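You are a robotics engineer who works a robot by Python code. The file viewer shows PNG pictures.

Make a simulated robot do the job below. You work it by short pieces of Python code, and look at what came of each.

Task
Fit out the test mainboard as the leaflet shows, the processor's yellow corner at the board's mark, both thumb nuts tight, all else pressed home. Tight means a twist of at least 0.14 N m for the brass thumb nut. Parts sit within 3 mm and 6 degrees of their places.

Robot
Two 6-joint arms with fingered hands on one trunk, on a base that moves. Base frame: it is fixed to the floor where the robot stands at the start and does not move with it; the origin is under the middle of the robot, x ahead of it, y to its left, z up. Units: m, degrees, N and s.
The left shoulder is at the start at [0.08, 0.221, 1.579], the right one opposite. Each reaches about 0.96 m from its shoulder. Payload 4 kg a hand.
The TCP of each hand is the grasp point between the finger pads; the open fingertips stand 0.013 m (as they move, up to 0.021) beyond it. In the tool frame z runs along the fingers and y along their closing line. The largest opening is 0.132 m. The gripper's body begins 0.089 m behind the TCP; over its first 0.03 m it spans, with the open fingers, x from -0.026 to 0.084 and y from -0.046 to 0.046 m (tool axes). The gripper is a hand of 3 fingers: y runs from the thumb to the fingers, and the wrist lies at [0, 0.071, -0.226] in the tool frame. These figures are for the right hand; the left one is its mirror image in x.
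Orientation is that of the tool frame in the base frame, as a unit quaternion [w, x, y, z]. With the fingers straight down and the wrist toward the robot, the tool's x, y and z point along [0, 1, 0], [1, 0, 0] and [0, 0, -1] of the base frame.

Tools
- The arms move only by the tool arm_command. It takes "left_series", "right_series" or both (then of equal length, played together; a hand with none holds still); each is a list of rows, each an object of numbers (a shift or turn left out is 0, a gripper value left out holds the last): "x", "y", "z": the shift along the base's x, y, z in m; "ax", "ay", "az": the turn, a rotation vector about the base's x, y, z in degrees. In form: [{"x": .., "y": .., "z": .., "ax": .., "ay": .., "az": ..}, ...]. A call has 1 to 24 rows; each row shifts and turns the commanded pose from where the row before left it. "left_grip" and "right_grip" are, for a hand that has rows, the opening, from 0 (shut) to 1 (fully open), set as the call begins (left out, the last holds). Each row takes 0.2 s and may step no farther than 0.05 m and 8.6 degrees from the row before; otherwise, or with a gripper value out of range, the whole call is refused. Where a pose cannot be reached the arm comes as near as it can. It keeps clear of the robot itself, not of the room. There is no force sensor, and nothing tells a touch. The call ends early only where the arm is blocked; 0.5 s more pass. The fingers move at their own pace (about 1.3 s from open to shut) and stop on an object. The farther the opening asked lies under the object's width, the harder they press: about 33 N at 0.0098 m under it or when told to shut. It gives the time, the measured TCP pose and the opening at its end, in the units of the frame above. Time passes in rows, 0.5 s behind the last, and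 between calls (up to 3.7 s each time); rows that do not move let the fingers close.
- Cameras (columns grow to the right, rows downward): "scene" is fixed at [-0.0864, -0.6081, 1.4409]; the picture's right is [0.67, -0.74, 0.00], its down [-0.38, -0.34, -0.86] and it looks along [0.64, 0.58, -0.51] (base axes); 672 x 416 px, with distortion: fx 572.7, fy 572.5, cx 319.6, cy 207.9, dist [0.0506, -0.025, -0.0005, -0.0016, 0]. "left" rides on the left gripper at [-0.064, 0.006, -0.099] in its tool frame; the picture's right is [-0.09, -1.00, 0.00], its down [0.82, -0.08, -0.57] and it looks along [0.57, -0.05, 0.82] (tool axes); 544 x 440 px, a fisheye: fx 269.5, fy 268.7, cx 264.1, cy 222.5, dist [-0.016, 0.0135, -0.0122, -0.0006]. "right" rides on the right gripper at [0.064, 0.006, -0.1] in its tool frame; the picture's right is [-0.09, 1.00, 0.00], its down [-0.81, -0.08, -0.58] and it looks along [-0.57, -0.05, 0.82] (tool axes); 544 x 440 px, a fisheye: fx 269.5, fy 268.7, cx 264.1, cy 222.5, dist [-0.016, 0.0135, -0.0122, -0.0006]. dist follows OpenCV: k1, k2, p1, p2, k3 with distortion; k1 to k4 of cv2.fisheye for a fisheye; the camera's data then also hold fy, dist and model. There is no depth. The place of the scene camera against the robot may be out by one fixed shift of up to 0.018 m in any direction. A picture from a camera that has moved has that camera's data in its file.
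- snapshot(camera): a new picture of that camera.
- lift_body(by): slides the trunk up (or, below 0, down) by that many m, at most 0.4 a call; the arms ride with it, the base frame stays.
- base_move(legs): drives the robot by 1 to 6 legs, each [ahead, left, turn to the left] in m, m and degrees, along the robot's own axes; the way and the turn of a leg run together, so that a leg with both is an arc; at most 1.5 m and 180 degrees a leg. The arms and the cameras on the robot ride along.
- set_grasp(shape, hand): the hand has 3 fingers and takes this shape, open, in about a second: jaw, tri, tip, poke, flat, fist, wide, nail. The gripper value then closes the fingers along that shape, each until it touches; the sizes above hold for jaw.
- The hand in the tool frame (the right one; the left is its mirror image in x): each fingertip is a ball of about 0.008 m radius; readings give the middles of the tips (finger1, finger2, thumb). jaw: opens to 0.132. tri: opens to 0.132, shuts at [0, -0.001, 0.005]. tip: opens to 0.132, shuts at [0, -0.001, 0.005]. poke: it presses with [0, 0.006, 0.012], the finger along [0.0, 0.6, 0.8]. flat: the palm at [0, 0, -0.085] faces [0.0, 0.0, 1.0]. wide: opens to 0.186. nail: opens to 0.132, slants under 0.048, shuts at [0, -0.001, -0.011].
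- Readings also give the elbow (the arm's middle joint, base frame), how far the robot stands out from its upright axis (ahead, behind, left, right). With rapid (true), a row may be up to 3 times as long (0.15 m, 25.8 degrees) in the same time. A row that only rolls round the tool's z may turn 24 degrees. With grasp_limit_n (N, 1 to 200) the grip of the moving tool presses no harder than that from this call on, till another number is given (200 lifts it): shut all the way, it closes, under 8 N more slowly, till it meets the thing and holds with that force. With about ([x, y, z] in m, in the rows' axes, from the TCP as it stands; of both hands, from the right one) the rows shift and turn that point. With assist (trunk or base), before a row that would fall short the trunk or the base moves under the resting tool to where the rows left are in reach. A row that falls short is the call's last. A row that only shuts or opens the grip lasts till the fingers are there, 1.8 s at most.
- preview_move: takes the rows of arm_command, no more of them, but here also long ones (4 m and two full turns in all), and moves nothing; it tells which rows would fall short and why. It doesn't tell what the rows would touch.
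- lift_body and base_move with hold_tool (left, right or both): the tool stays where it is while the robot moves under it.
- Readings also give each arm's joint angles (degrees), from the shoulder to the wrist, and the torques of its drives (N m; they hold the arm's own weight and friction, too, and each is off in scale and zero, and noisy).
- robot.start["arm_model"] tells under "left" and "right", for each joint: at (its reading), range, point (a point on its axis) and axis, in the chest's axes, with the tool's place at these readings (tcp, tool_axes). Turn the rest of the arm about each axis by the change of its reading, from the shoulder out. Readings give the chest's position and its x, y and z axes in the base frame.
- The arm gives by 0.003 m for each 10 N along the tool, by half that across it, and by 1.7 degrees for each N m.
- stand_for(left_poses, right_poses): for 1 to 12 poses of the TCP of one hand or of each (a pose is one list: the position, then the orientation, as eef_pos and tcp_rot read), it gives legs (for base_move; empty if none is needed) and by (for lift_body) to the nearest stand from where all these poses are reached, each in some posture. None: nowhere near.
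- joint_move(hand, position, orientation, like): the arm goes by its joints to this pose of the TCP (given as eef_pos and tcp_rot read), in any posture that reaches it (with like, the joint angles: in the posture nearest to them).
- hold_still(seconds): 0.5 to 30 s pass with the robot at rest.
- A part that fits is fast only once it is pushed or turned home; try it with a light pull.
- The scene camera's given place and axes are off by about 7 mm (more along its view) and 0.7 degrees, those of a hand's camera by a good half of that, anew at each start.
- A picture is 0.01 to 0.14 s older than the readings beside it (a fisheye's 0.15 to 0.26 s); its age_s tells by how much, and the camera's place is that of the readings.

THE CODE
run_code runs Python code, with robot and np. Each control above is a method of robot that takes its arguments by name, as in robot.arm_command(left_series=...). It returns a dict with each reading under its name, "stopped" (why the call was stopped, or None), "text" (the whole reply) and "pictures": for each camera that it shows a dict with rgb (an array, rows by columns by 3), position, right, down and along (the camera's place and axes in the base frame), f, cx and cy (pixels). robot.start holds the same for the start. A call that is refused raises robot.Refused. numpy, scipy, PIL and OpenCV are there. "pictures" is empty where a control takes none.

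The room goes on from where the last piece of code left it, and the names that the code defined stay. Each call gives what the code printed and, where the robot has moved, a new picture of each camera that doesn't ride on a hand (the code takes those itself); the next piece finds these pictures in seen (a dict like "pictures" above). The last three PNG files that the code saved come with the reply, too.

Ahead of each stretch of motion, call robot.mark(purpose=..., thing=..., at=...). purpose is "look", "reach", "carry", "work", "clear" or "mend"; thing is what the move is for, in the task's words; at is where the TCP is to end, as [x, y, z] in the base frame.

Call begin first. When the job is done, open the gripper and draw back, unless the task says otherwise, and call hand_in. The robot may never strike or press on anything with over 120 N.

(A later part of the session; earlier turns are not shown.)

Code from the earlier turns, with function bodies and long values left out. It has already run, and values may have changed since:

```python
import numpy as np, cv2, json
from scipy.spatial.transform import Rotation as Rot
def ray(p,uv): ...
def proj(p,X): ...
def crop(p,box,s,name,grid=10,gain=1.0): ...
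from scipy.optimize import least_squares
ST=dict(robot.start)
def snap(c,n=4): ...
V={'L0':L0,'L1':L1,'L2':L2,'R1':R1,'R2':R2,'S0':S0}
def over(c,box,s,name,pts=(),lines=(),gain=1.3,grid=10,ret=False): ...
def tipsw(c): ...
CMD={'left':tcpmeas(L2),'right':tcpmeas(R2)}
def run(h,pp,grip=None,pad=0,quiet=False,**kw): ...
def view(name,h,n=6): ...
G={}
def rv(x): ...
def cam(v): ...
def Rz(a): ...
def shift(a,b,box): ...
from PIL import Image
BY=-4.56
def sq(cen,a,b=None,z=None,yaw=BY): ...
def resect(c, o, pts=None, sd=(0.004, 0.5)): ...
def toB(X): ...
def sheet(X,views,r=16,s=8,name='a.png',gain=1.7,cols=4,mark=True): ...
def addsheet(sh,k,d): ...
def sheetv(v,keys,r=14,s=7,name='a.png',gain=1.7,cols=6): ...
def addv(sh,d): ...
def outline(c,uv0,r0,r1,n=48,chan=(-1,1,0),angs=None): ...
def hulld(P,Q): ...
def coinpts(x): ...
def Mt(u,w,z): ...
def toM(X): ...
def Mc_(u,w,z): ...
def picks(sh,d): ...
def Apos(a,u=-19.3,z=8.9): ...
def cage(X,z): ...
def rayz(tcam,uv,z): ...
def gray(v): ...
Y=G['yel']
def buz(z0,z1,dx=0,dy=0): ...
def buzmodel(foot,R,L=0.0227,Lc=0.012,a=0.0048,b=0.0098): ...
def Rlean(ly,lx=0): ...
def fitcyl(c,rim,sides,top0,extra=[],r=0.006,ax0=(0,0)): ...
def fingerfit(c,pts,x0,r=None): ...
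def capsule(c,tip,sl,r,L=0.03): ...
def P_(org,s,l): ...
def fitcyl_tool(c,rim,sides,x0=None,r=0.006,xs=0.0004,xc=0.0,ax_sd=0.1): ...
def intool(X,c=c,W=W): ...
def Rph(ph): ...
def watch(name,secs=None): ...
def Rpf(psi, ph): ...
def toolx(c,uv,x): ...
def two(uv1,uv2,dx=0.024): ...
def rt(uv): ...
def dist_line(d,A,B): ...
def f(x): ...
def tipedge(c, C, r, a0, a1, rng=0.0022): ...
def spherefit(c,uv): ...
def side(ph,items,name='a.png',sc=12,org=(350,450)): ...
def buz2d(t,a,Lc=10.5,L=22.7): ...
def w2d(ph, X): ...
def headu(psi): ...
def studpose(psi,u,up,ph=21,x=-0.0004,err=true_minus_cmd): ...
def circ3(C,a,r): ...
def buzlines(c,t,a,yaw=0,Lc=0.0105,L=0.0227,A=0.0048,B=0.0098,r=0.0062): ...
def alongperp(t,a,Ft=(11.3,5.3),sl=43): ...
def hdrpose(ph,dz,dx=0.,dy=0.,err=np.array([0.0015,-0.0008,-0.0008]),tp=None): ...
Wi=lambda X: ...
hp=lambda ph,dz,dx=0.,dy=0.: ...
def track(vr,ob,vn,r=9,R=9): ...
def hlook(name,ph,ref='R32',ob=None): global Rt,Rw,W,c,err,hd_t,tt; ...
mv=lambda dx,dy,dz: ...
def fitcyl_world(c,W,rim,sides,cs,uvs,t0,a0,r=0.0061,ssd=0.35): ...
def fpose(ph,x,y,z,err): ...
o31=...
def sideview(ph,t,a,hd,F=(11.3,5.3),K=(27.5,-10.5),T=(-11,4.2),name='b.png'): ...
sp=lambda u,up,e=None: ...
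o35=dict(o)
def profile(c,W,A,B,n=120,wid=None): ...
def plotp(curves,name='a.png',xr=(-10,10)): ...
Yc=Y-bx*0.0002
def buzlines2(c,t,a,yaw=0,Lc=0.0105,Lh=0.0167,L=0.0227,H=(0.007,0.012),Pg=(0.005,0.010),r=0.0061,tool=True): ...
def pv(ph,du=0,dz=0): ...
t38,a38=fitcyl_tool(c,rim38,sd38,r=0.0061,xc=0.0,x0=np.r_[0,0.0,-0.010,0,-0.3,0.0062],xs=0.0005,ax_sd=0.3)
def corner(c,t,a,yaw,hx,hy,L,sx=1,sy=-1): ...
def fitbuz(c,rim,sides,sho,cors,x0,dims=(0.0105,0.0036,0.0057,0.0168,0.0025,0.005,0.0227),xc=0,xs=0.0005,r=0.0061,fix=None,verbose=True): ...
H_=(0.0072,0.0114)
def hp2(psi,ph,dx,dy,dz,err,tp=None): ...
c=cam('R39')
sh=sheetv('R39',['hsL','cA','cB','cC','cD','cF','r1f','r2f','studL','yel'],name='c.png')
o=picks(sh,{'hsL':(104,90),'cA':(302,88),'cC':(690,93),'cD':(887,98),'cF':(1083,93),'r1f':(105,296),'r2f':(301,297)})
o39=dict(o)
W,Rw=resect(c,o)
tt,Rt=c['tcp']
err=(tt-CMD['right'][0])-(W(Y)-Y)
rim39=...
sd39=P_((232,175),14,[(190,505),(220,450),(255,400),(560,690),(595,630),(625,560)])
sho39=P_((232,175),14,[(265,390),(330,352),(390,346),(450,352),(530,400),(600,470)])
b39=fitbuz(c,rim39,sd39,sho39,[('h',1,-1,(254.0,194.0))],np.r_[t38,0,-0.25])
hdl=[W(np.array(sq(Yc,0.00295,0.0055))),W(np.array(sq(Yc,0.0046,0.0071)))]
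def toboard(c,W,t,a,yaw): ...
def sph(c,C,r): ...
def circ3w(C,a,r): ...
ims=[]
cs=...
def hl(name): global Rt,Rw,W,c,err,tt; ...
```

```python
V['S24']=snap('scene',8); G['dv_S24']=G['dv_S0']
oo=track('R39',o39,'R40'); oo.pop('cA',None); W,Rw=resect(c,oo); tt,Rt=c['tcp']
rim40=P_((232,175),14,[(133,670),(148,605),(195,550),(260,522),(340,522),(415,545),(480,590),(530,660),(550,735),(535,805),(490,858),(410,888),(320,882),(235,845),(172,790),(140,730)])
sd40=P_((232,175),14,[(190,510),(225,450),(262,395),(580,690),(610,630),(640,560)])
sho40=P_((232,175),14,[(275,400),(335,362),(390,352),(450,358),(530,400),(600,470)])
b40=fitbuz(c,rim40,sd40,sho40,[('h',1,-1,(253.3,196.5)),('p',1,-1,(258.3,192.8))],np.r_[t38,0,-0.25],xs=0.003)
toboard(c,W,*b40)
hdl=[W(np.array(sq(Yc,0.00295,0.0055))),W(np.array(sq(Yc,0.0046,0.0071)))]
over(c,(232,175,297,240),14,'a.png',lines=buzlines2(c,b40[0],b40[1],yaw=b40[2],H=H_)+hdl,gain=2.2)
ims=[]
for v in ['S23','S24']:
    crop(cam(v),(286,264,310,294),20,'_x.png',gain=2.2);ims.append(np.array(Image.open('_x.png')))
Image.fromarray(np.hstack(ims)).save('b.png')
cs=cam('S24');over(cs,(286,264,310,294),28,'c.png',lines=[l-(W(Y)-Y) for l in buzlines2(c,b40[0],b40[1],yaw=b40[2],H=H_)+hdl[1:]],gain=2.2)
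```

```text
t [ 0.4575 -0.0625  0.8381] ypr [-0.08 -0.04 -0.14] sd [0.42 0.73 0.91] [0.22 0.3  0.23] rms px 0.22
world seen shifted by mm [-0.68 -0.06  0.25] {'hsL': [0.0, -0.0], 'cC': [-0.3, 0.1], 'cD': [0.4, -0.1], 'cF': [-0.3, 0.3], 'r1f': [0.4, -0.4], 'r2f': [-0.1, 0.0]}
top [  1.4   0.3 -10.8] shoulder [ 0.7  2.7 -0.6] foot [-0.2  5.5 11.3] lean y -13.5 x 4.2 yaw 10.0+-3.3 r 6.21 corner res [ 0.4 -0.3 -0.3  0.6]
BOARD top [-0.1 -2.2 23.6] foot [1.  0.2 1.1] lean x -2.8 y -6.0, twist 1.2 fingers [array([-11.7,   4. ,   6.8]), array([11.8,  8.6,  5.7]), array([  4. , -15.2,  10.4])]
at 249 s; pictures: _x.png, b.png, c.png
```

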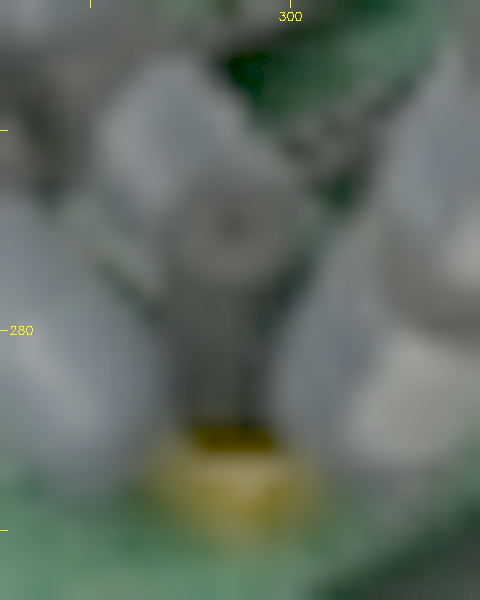

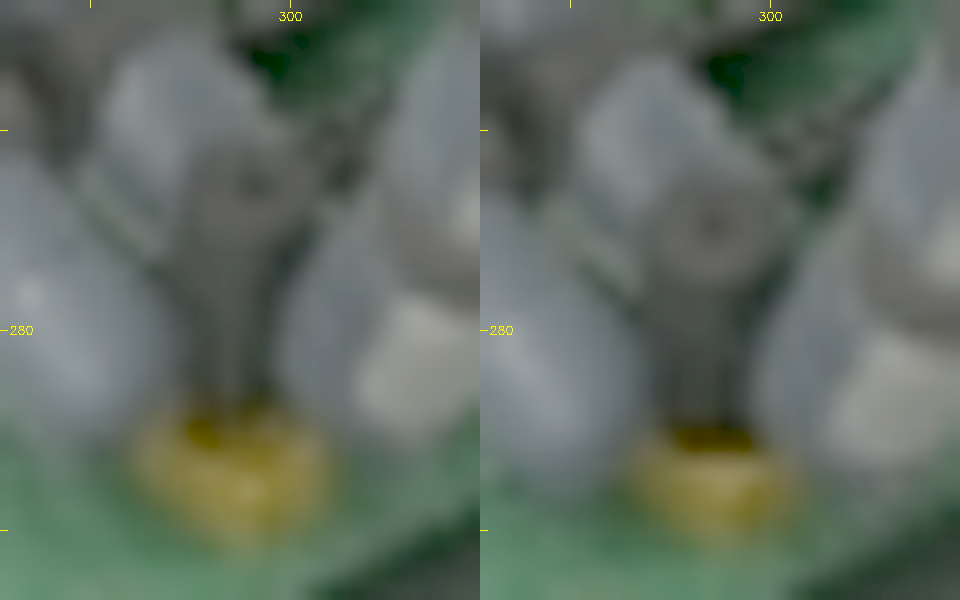

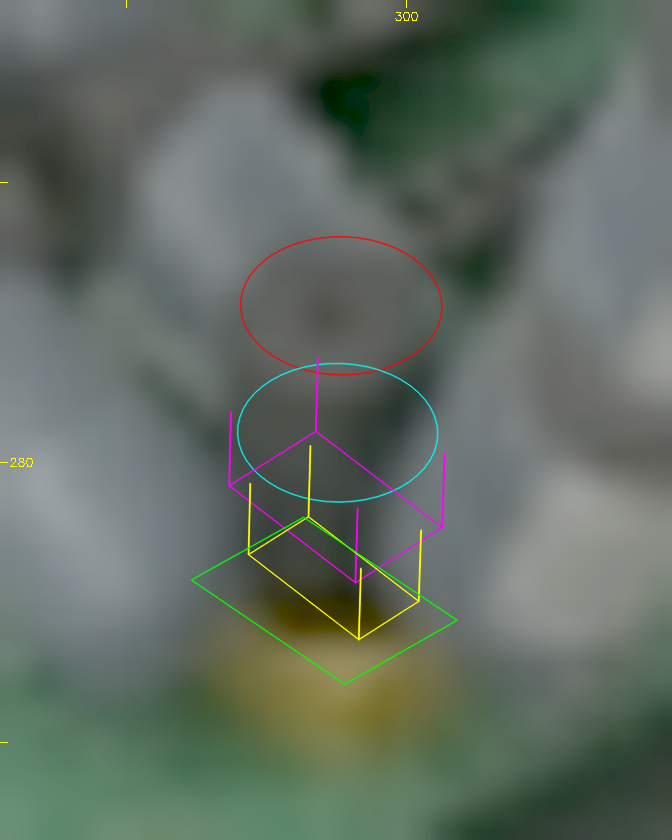

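```python
o39.pop('cA',None)
robot.mark(purpose='carry',thing='buzzer',at=mv(0,0,-1.4)[0].tolist())
run('right',[CMD['right'],mv(0,0,-0.8),mv(0,0,-1.4)],pad=2)
hl('R41')
print('vs R40: top',shift(V['R40'],V['R41'],(244,214,268,236)),'world',shift(V['R40'],V['R41'],(150,150,215,230)))
V['S25']=snap('scene',8); G['dv_S25']=G['dv_S0']
ims=[]
for v in ['S24','S25']:
    crop(cam(v),(286,264,310,294),20,'_x.png',gain=2.2);ims.append(np.array(Image.open('_x.png')))
Image.fromarray(np.hstack(ims)).save('c.png')
```

```text
right t249.9 at [ 0.4589 -0.0626  0.8383] err mm [ 2.7 -1.9  1.9] deg [-0.17  0.23 -0.24] w 0.0068 q [-46.9, 2.0, 0.0, 66.9, -35.6, -102.0, -46.8] tau [-1.5, 6.24, -2.37, 6.99, -0.47, -0.35, 0.38] stopped None
t [ 0.4593 -0.0626  0.8396] ypr [-0.09  0.01 -0.16] sd [0.42 0.7  0.91] [0.21 0.29 0.23] rms px 0.18
world seen shifted by mm [-0.04 -0.07  1.64] {'hsL': [0.2, 0.0], 'cC': [-0.0, 0.2], 'cD': [0.3, -0.2], 'cF': [-0.4, 0.3], 'r1f': [0.1, -0.2], 'r2f': [-0.2, -0.0]}
err [ 3.08 -1.75 -0.06] [[0.0115, 0.0109, 0.0048], [-0.0115, 0.0109, 0.0047], [-0.0001, -0.0113, 0.0042]]
buzzer shift vs R39 (array([0.56, 0.13], dtype=float32), 0.695) finger (array([-0.04, -0.02], dtype=float32), 0.994)
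BOARD top [ 2.1 -2.8 20.6] foot [ 0.6  0.1 -1.9] lean x 3.7 y -7.5, twist -1.4 fingers [array([-11.2,   3.9,   5.5]), array([11.3,  8.5,  5.4]), array([  4.4, -15.2,   9.1])]
vs R40: top (array([-0.12,  0.81], dtype=float32), 0.943) world (array([-0.87,  0.35], dtype=float32), 0.992)
at 250 s; pictures: scene, b.png, _x.png, c.png
```

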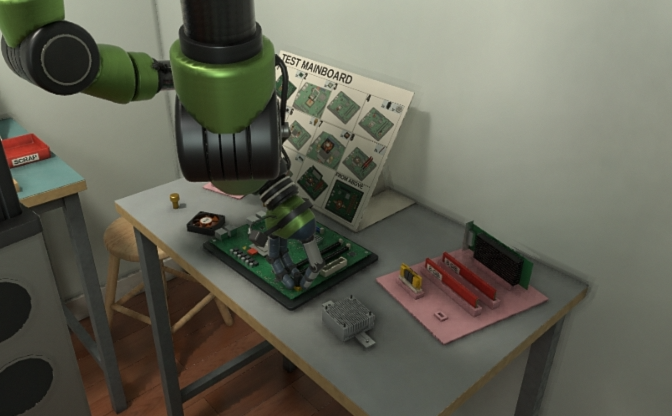

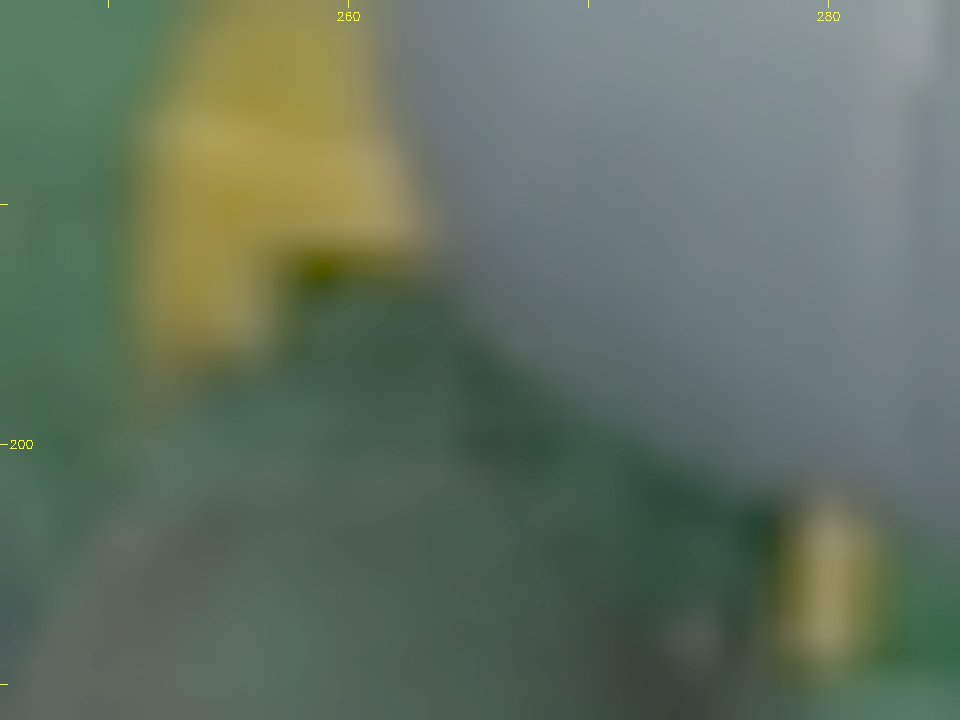

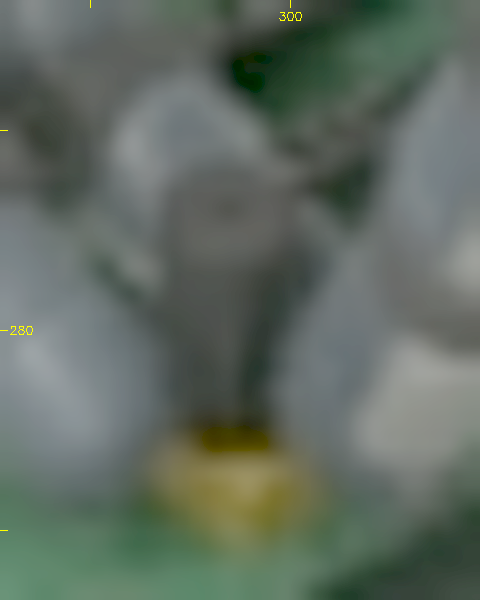

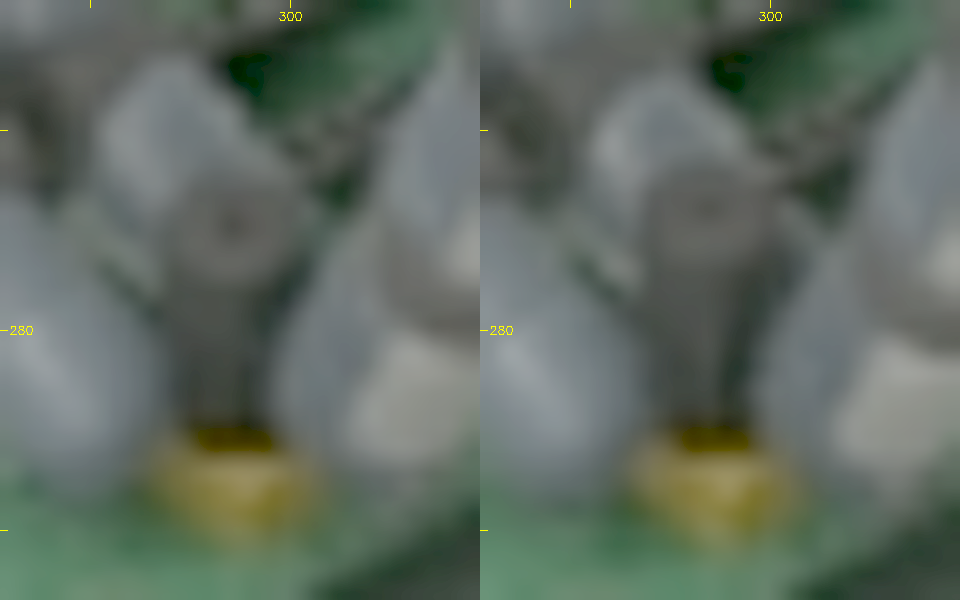

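```python
robot.mark(purpose='carry',thing='buzzer',at=mv(-0.9,-0.1,4.0)[0].tolist())
run('right',[CMD['right'],mv(0,0,2.2),mv(0,0,4.2),mv(-0.5,-0.1,6.5),mv(-0.9,-0.1,6.5),mv(-0.9,-0.1,4.0)],pad=2)
hl('R42')
```

```text
right t251.4 at [ 0.4574 -0.0619  0.842 ] err mm [ 2.1 -1.1  1.6] deg [-0.17  0.23 -0.24] w 0.0071 q [-47.2, 1.4, 0.0, 68.2, -35.6, -102.8, -47.2] tau [-1.17, 5.88, -2.48, 7.29, -0.4, -0.61, 0.29] stopped None
t [ 0.4571 -0.0619  0.8422] ypr [ 0.05 -0.05 -0.13] sd [0.43 0.73 0.93] [0.23 0.3  0.22] rms px 0.29
world seen shifted by mm [-0.34  0.3   0.83] {'hsL': [-0.1, 0.0], 'cC': [0.0, -0.2], 'cD': [-0.1, 0.8], 'cF': [-0.2, 0.3], 'r1f': [0.4, -0.6], 'r2f': [0.1, -0.1]}
err [ 2.47 -1.69  0.17] [[0.0115, 0.0109, 0.0048], [-0.0119, 0.0113, 0.0056], [-0.0001, -0.0113, 0.0042]]
buzzer shift vs R39 (array([-0.86, -1.38], dtype=float32), 0.771) finger (array([ 0.  , -0.01], dtype=float32), 0.995)
BOARD top [ 0.6 -2.9 24.8] foot [-0.9  0.   2.3] lean x 3.7 y -7.4, twist -1.3 fingers [array([-12.7,   3.8,   9.7]), array([10.1,  8.7,  8.7]), array([  2.9, -15.3,  13.4])]
at 251 s; pictures: scene, a.png, b.png
```

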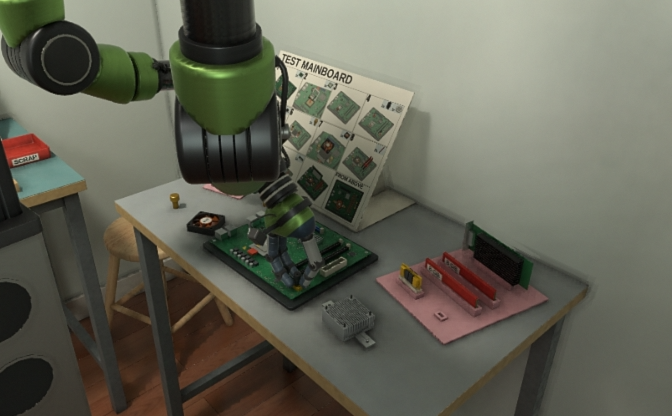

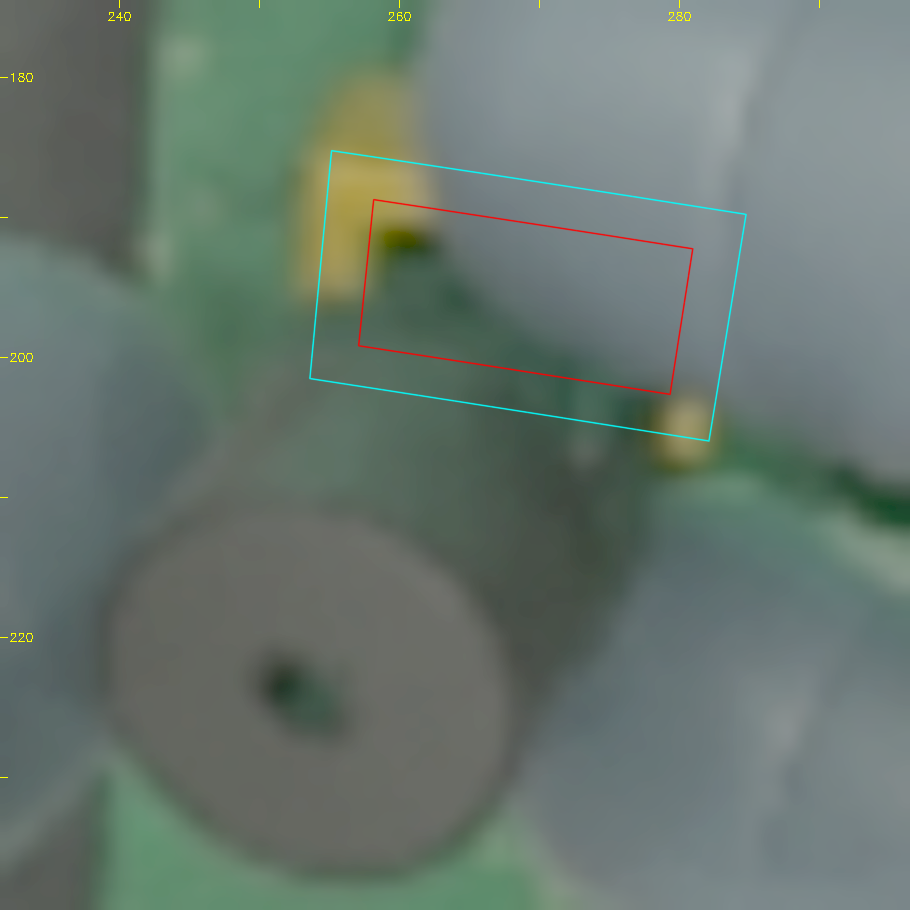

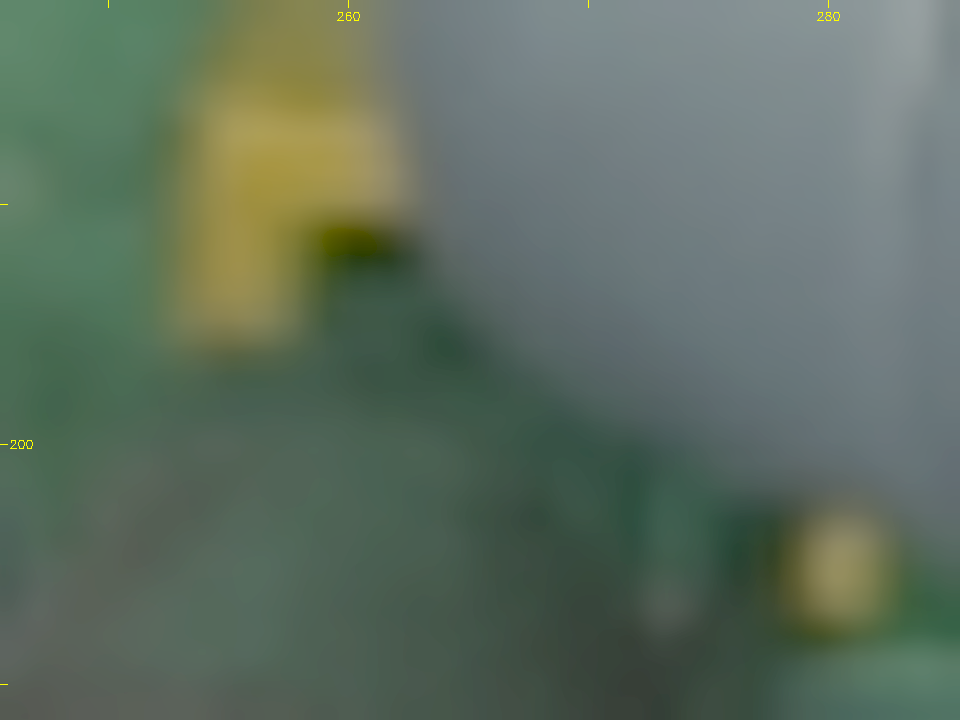

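```python
rim42=P_((232,175),14,[(101,650),(115,590),(160,535),(225,508),(305,506),(385,528),(450,575),(500,640),(522,720),(510,790),(465,848),(390,880),(300,876),(215,838),(145,780),(110,715)])
sd42=P_((232,175),14,[(190,485),(228,432),(555,690),(595,635),(630,570)])
sho42=P_((232,175),14,[(275,385),(335,348),(390,342),(450,350),(530,395),(585,455)])
b42=fitbuz(c,rim42,sd42,sho42,[('h',1,-1,(252.8,195.6)),('p',1,-1,(258.8,192.0))],np.r_[t38,0,-0.25],xs=0.0005)
toboard(c,W,*b42)
hdl=[W(np.array(sq(Yc,0.00295,0.0055))),W(np.array(sq(Yc,0.0046,0.0071)))]
over(c,(232,175,297,240),14,'a.png',lines=buzlines2(c,b42[0],b42[1],yaw=b42[2],H=H_)+hdl,gain=2.2)
def tongue(c,W,b):
    P=buzlines2(c,b[0],b[1],yaw=b[2],H=H_)[3]; P=[P[i] for i in (0,3,6,9)]
    print('tongue corners',[(Rz(-BY)@(p-W(Yc))*1e3).round(1).tolist() for p in P])
tongue(c,W,b42)
for dx in (0.0007,-0.0007):
    b=fitbuz(c,rim42,sd42,sho42,[('h',1,-1,(252.8,195.6)),('p',1,-1,(258.8,192.0))],np.r_[t38,0,-0.25],xs=0.0002,xc=dx);tongue(c,W,b)
V['S26']=snap('scene',8); G['dv_S26']=G['dv_S0']
cs=cam('S26');over(cs,(286,264,310,294),28,'c.png',lines=[l-(W(Y)-Y) for l in buzlines2(c,b42[0],b42[1],yaw=b42[2],H=H_)+hdl[1:]],gain=2.2)
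```

```text
top [ 1.2 -0.6 -9.7] shoulder [0.4 2.3 0.4] foot [-0.6  5.6 12.1] lean y -16.0 x 4.6 yaw 10.8+-3.2 r 6.36 corner res [ 1.4  0.1 -0.3  1.1]
BOARD top [-0.7 -3.3 25.6] foot [0.3 0.1 3.1] lean x -2.6 y -8.5, twist 0.4 fingers [array([-12.7,   3.8,   9.7]), array([10.1,  8.7,  8.7]), array([  2.9, -15.3,  13.4])]
tongue corners [[-2.2, -4.9, 2.3], [-2.2, 5.0, 3.8], [2.8, 5.0, 4.0], [2.8, -4.9, 2.5]]
top [  1.6  -0.5 -10.3] shoulder [ 0.7  2.3 -0.2] foot [-0.2  5.7 11.5] lean y -15.9 x 4.8 yaw 10.6+-3.2 r 6.31 corner res [ 1.3  0.  -0.3  1.1]
tongue corners [[-2.5, -4.8, 2.9], [-2.6, 5.1, 4.3], [2.4, 5.1, 4.6], [2.5, -4.8, 3.1]]
top [ 0.1 -0.8 -8.2] shoulder [-0.6  2.1  1.9] foot [-1.5  5.5 13.6] lean y -16.0 x 4.2 yaw 11.5+-3.2 r 6.48 corner res [ 1.5  0.2 -0.3  1.2]
tongue corners [[-1.3, -5.0, 0.8], [-1.2, 4.9, 2.3], [3.8, 4.8, 2.5], [3.7, -5.1, 1.0]]
at 251 s; pictures: a.png, c.png
```

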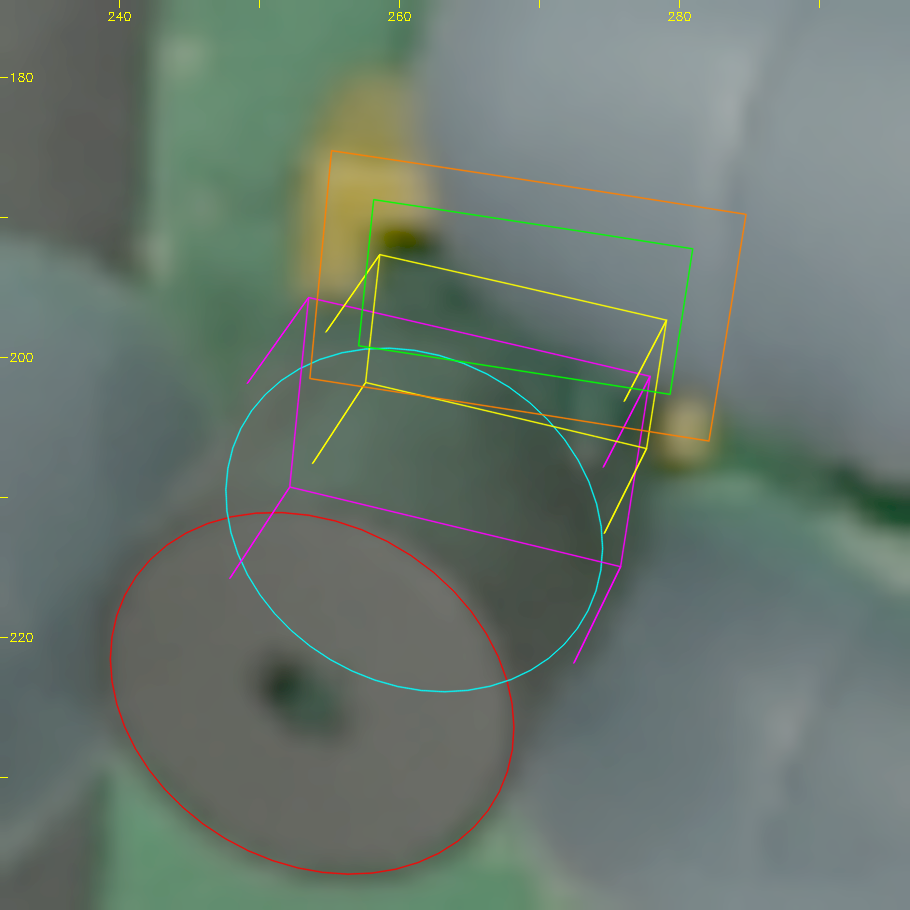

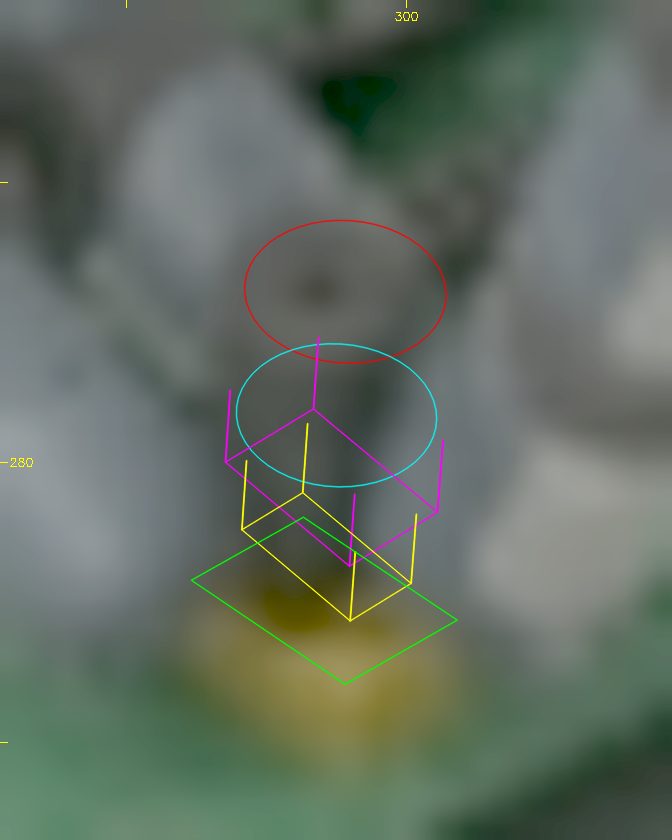

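```python
b39=b42
robot.mark(purpose='carry',thing='buzzer',at=mv(0,0,-3.3)[0].tolist())
run('right',[CMD['right'],mv(0,0,-1.2),mv(0,0,-2.3),mv(0,0,-3.3)],pad=2)
hl('R43')
print('vs R42: top',shift(V['R42'],V['R43'],(244,214,266,236)))
V['S27']=snap('scene',8); G['dv_S27']=G['dv_S0']
ims=[]
for v in ['S26','S27']:
    crop(cam(v),(286,264,310,294),20,'_x.tmp.png',gain=2.2);ims.append(np.array(Image.open('_x.tmp.png')))
Image.fromarray(np.hstack(ims)).save('c.png')
import os; os.remove('_x.tmp.png')
for n in ('a.png','b.png','c.png'): Image.open(n).copy().save(n)
```

```text
right t252.5 at [ 0.4579 -0.062   0.839 ] err mm [ 2.6 -1.2  1.9] deg [-0.17  0.23 -0.35] w 0.0071 q [-47.1, 1.7, 0.0, 67.5, -35.6, -102.3, -46.9] tau [-1.11, 6.09, -2.35, 7.17, -0.42, -0.68, 0.32] stopped None
t [ 0.4565 -0.0615  0.8384] ypr [-0.17 -0.12 -0.24] sd [0.43 0.69 0.9 ] [0.2  0.29 0.21] rms px 0.17
world seen shifted by mm [-0.75  0.74  0.38] {'hsL': [0.1, 0.1], 'cC': [0.2, -0.0], 'cD': [0.0, 0.0], 'cF': [-0.4, 0.2], 'r1f': [0.2, -0.3], 'r2f': [-0.1, -0.1]}
err [ 2.62 -2.19  0.55] [[0.0115, 0.0109, 0.0048], [-0.0115, 0.0119, 0.0059], [-0.0001, -0.0113, 0.0042]]
buzzer shift vs R39 (array([ 0.89, -0.27], dtype=float32), 0.457) finger (array([-0.04,  0.05], dtype=float32), 0.993)
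BOARD top [-0.5 -3.8 22.6] foot [ 0.5 -0.4  0.2] lean x -2.7 y -8.5, twist 0.3 fingers [array([-12.5,   3.4,   6.7]), array([9.9, 8.7, 5.4]), array([  3.1, -15.8,  10.4])]
vs R42: top (array([1.35, 1.72], dtype=float32), 0.544)
at 253 s; pictures: scene, a.png, b.png, c.png
```

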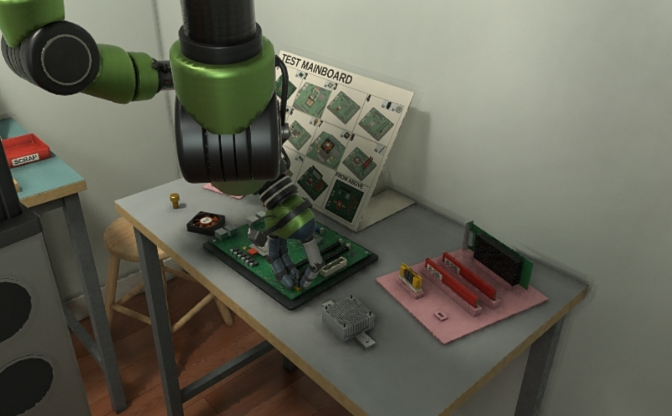

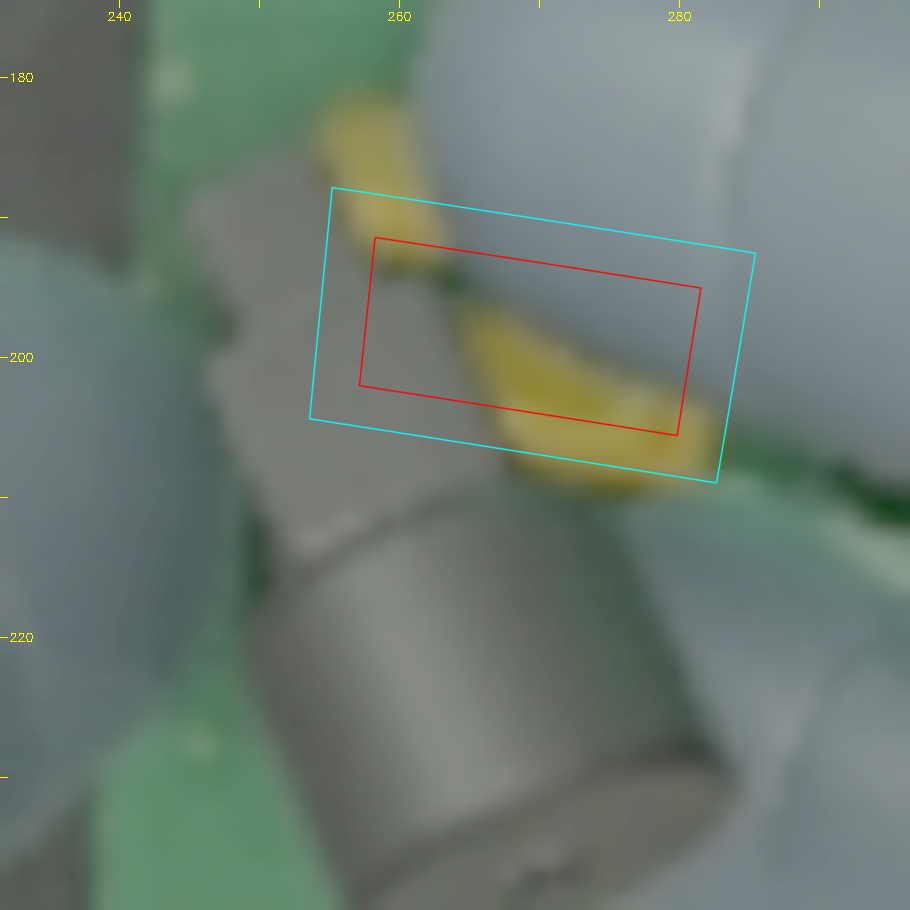

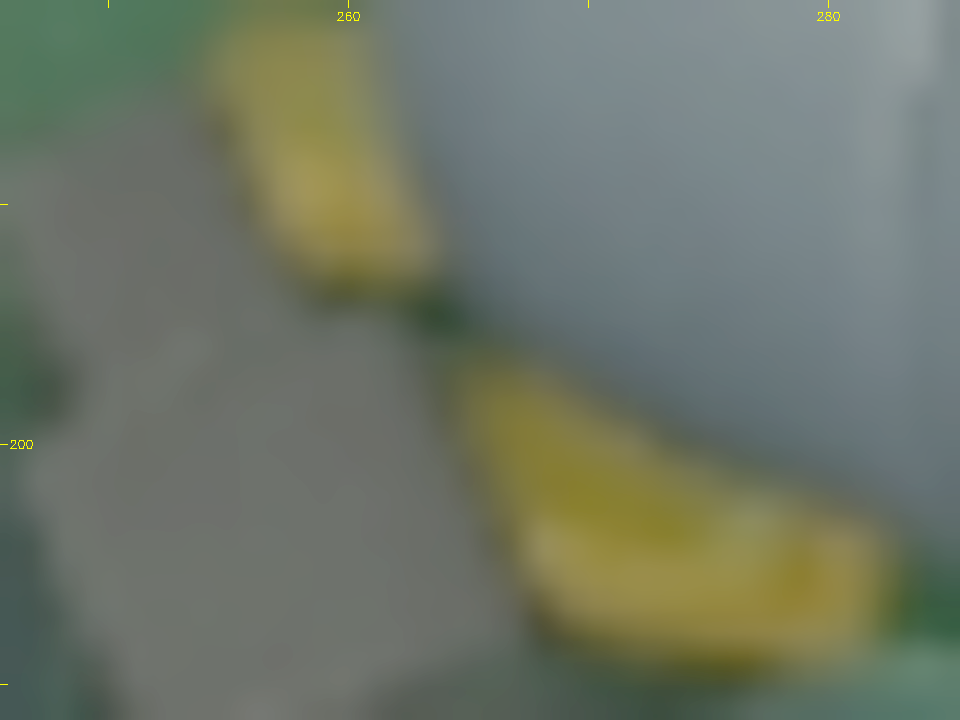

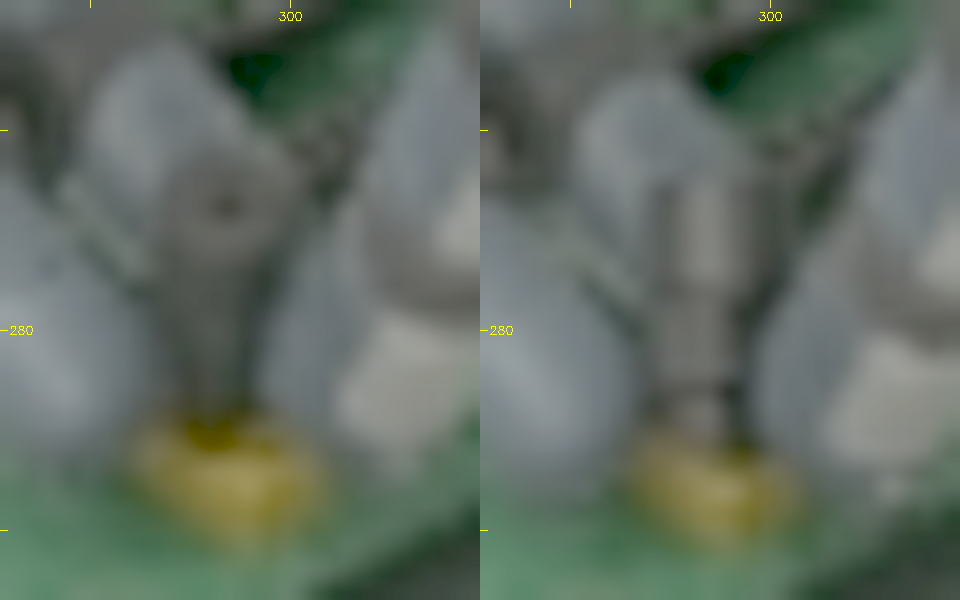

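```python
crop(c,(232,175,307,255),12,'a.png',gain=2.2)
crop(c,(190,140,350,290),6,'b.png',gain=1.8)
crop(cam('S27'),(280,258,316,296),24,'c.png',gain=2.2)
```

```text
at 253 s; pictures: a.png, b.png, c.png
```

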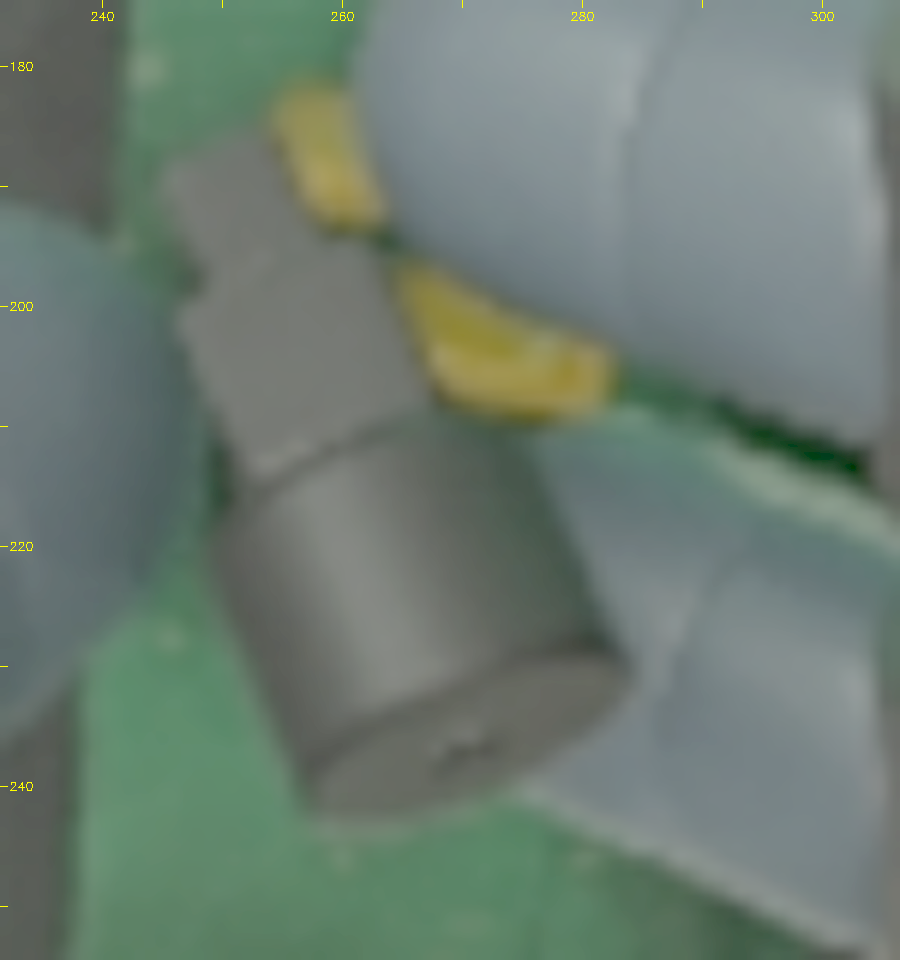

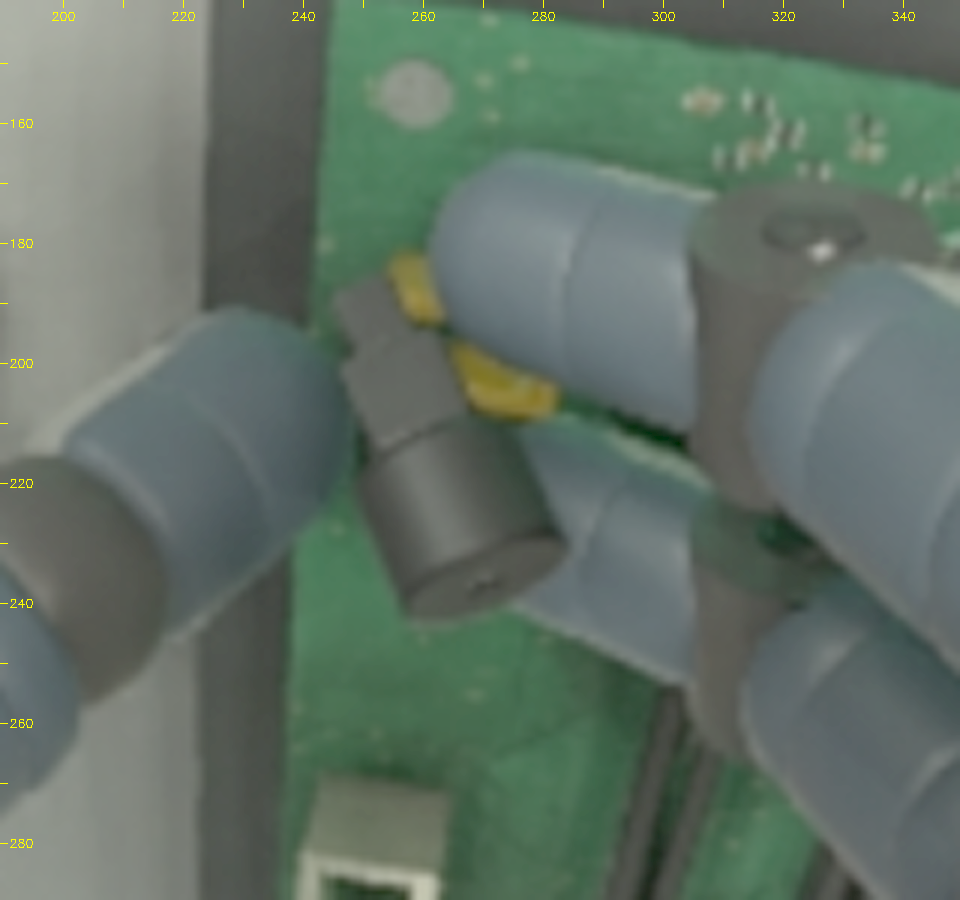

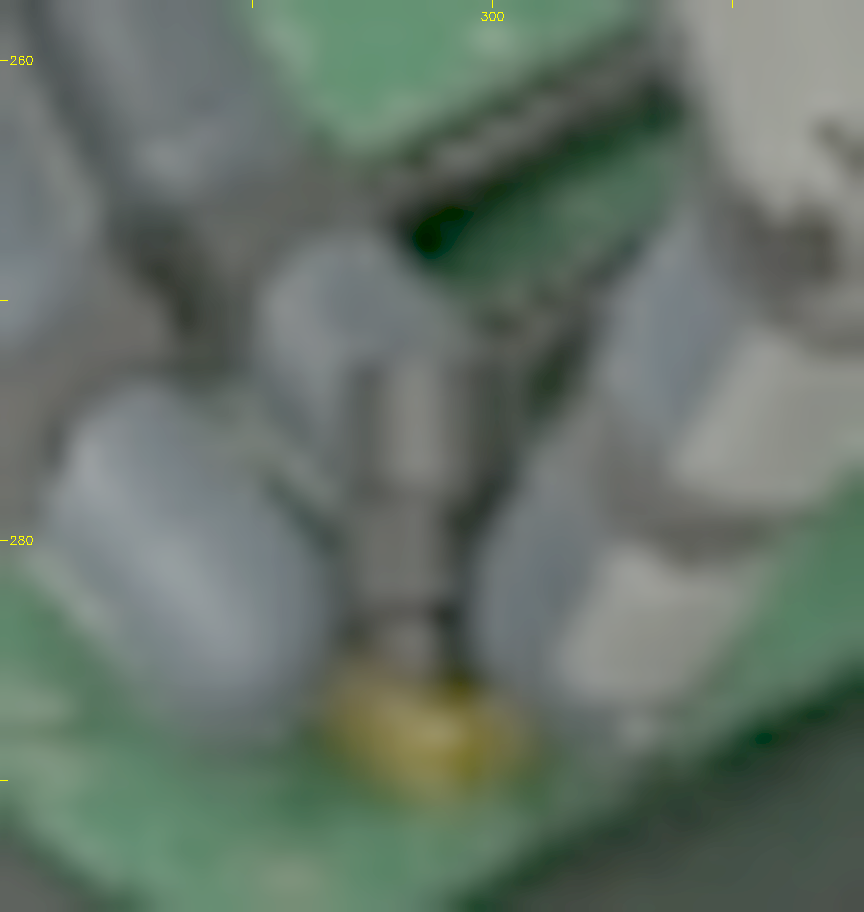

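```python
oo=track('R39',o39,'R43'); W,Rw=resect(c,oo); d43=W(Y)-Y
# make the header's own picture agree
def pt(x,y): return (232+x/12-.5,175+y/12-.5)
rim43=[pt(*q) for q in [(303,790),(340,742),(420,695),(510,662),(590,645),(632,672),(600,728),(520,785),(430,820),(350,832),(308,815)]]
sd43=[pt(*q) for q in [(222,590),(255,680),(285,755),(535,440),(575,540),(610,625)]]
sho43=[pt(*q) for q in [(250,490),(320,455),(400,422)]]
cor43={'pA':pt(162,162),'pB':pt(258,120),'hA':pt(177,315),'hB':pt(378,235),'tA':pt(243,485),'tB':pt(437,402)}
def bmodel(Lc,Lh,L,hx,hy,px,py):
    return {'pA':[-px,-py,-L],'pB':[px,-py,-L],'hA':[-hx,-hy,-Lh],'hB':[hx,-hy,-Lh],'tA':[-hx,-hy,-Lc],'tB':[hx,-hy,-Lc]}
cs=cam('S27')
def f(x):
    t=x[:3];R=rv(x[3:6]);a=R[:,2];r_=x[6];Lc,Lh,L,hx,hy,px,py=x[7:];o_=c['position']-d43;res=[]
    for pts,C in ((rim43,t),(sho43[:0],t-Lc*a)):
        if len(pts):
            rays=ray(c,pts);s=((C-o_)@a)/(rays@a);P=o_+rays*s[:,None]
            Q=C+(P-C)/np.linalg.norm(P-C,axis=1)[:,None]*r_;
            Cs=circ3w(C,a,r_);Cs=np.concatenate([np.linspace(p,q,8) for p,q in zip(Cs[:-1],Cs[1:])]);U=proj(c,Cs+d43)
            res+=[np.sort(np.linalg.norm(U-np.array(p),axis=1))[0]/0.6 for p in pts]
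    for dd in ray(c,sd43):
        n=np.cross(dd,a);n/=np.linalg.norm(n);res.append((abs((t-o_)@n)-r_)/0.0003)
    M=bmodel(*x[7:])
    for k,uv in cor43.items(): res+=list((proj(c,(t+R@M[k]+d43)[None])[0]-uv)/0.7)
    res+=list((proj(c,(t+d43)[None])[0]-pt(463,750))/0.5)
    res+=list((proj(cs,t[None])[0]-(297.2,272.5))/0.6)
    res+=[(r_-0.0062)/0.0001]+list((x[7:]-[0.0103,0.017,0.0225,0.0037,0.0058,0.0023,0.0046])/0.0004)
    return np.array(res)
a0=np.array([0.5,0.4,0.77]);a0/=np.linalg.norm(a0);y0=np.array([0.6,0.5,-0.62]);y0-=a0*(y0@a0);y0/=np.linalg.norm(y0)
R0_=np.c_[np.cross(y0,a0),y0,a0]
best=None
for flip in (1,-1):
    def bmodel(Lc,Lh,L,hx,hy,px,py,flip=flip):
        return {'pA':[-px*flip,-py,-L],'pB':[px*flip,-py,-L],'hA':[-hx*flip,-hy,-Lh],'hB':[hx*flip,-hy,-Lh],'tA':[-hx*flip,-hy,-Lc],'tB':[hx*flip,-hy,-Lc]}
    s=least_squares(f,np.r_[Y+[0.008,0.002,0.018],Rot.from_matrix(R0_).as_rotvec(),0.0062,0.0103,0.017,0.0225,0.0037,0.0058,0.0023,0.0046],x_scale=[1e-3]*3+[.05]*3+[1e-3]*8,diff_step=None)
    print(flip,s.cost)
    if best is None or s.cost<best.cost: best=s
x=best.x;t43=x[:3];R43=rv(x[3:6]);B=Rz(-BY)
print('top',(B@(t43-Yc)*1e3).round(1),'axis',(B@R43[:,2]).round(2),'wide dir',(B@R43[:,1]).round(2),'dims',(x[6:]*1e3).round(1))
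def wlines(t,R,dm):
    r,Lc,Lh,L,hx,hy,px,py=dm;a=R[:,2];ls=[circ3w(t,a,r),circ3w(t-Lc*a,a,r)]
    for (A,B_),l0,l1 in (((hx,hy),Lc,Lh),((px,py),Lh,L)):
        q=np.array([t+sx*A*R[:,0]+sy*B_*R[:,1] for sx,sy in ((1,1),(1,-1),(-1,-1),(-1,1))])
        ls.append(np.array([q[0]-l1*a,q[0]-l0*a,q[0]-l1*a,q[1]-l1*a,q[1]-l0*a,q[1]-l1*a,q[2]-l1*a,q[2]-l0*a,q[2]-l1*a,q[3]-l1*a,q[3]-l0*a,q[3]-l1*a,q[0]-l1*a]))
    return ls
ls=wlines(t43,R43,x[6:]);DM=x[6:]
for nm,l in (('housing',ls[2]),('tongue',ls[3])): print(nm,[(B@(l[i]-Yc)*1e3).round(1).tolist() for i in (0,3,6,9)])
over(c,(232,175,307,255),12,'a.png',lines=[l+d43 for l in ls]+[W(np.array(sq(Yc,0.0046,0.0071)))],gain=2.2)
over(cs,(280,258,316,296),24,'c.png',lines=ls+[sq(Yc,0.0046,0.0071)],gain=2.2)
print('fingers',[(B@(p-d43-Yc)*1e3).round(1) for p in tipsw(c)])
```

```text
t [ 0.4565 -0.0615  0.8384] ypr [-0.17 -0.12 -0.24] sd [0.43 0.69 0.9 ] [0.2  0.29 0.21] rms px 0.17
world seen shifted by mm [-0.75  0.74  0.38] {'hsL': [0.1, 0.1], 'cC': [0.2, -0.0], 'cD': [0.0, 0.0], 'cF': [-0.4, 0.2], 'r1f': [0.2, -0.3], 'r2f': [-0.1, -0.1]}
1 198.4518500814196
-1 6.893047746103299
top [ 4.1  3.7 22.8] axis [0.41 0.5  0.76] wide dir [ 0.82  0.17 -0.55] dims [ 6.2  9.9 16.8 23.   3.7  5.5  2.   4.9]
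housing [[3.2, -6.9, 8.2], [-5.8, -8.8, 14.3], [-8.8, -2.5, 11.8], [0.2, -0.7, 5.7]]
tongue [[-0.5, -8.7, 3.3], [-8.6, -10.4, 8.7], [-10.2, -7.0, 7.4], [-2.1, -5.4, 1.9]]
fingers [array([-12.5,   3.4,   6.7]), array([9.9, 8.7, 5.4]), array([  3.1, -15.8,  10.4])]
at 253 s; pictures: a.png, c.png
```

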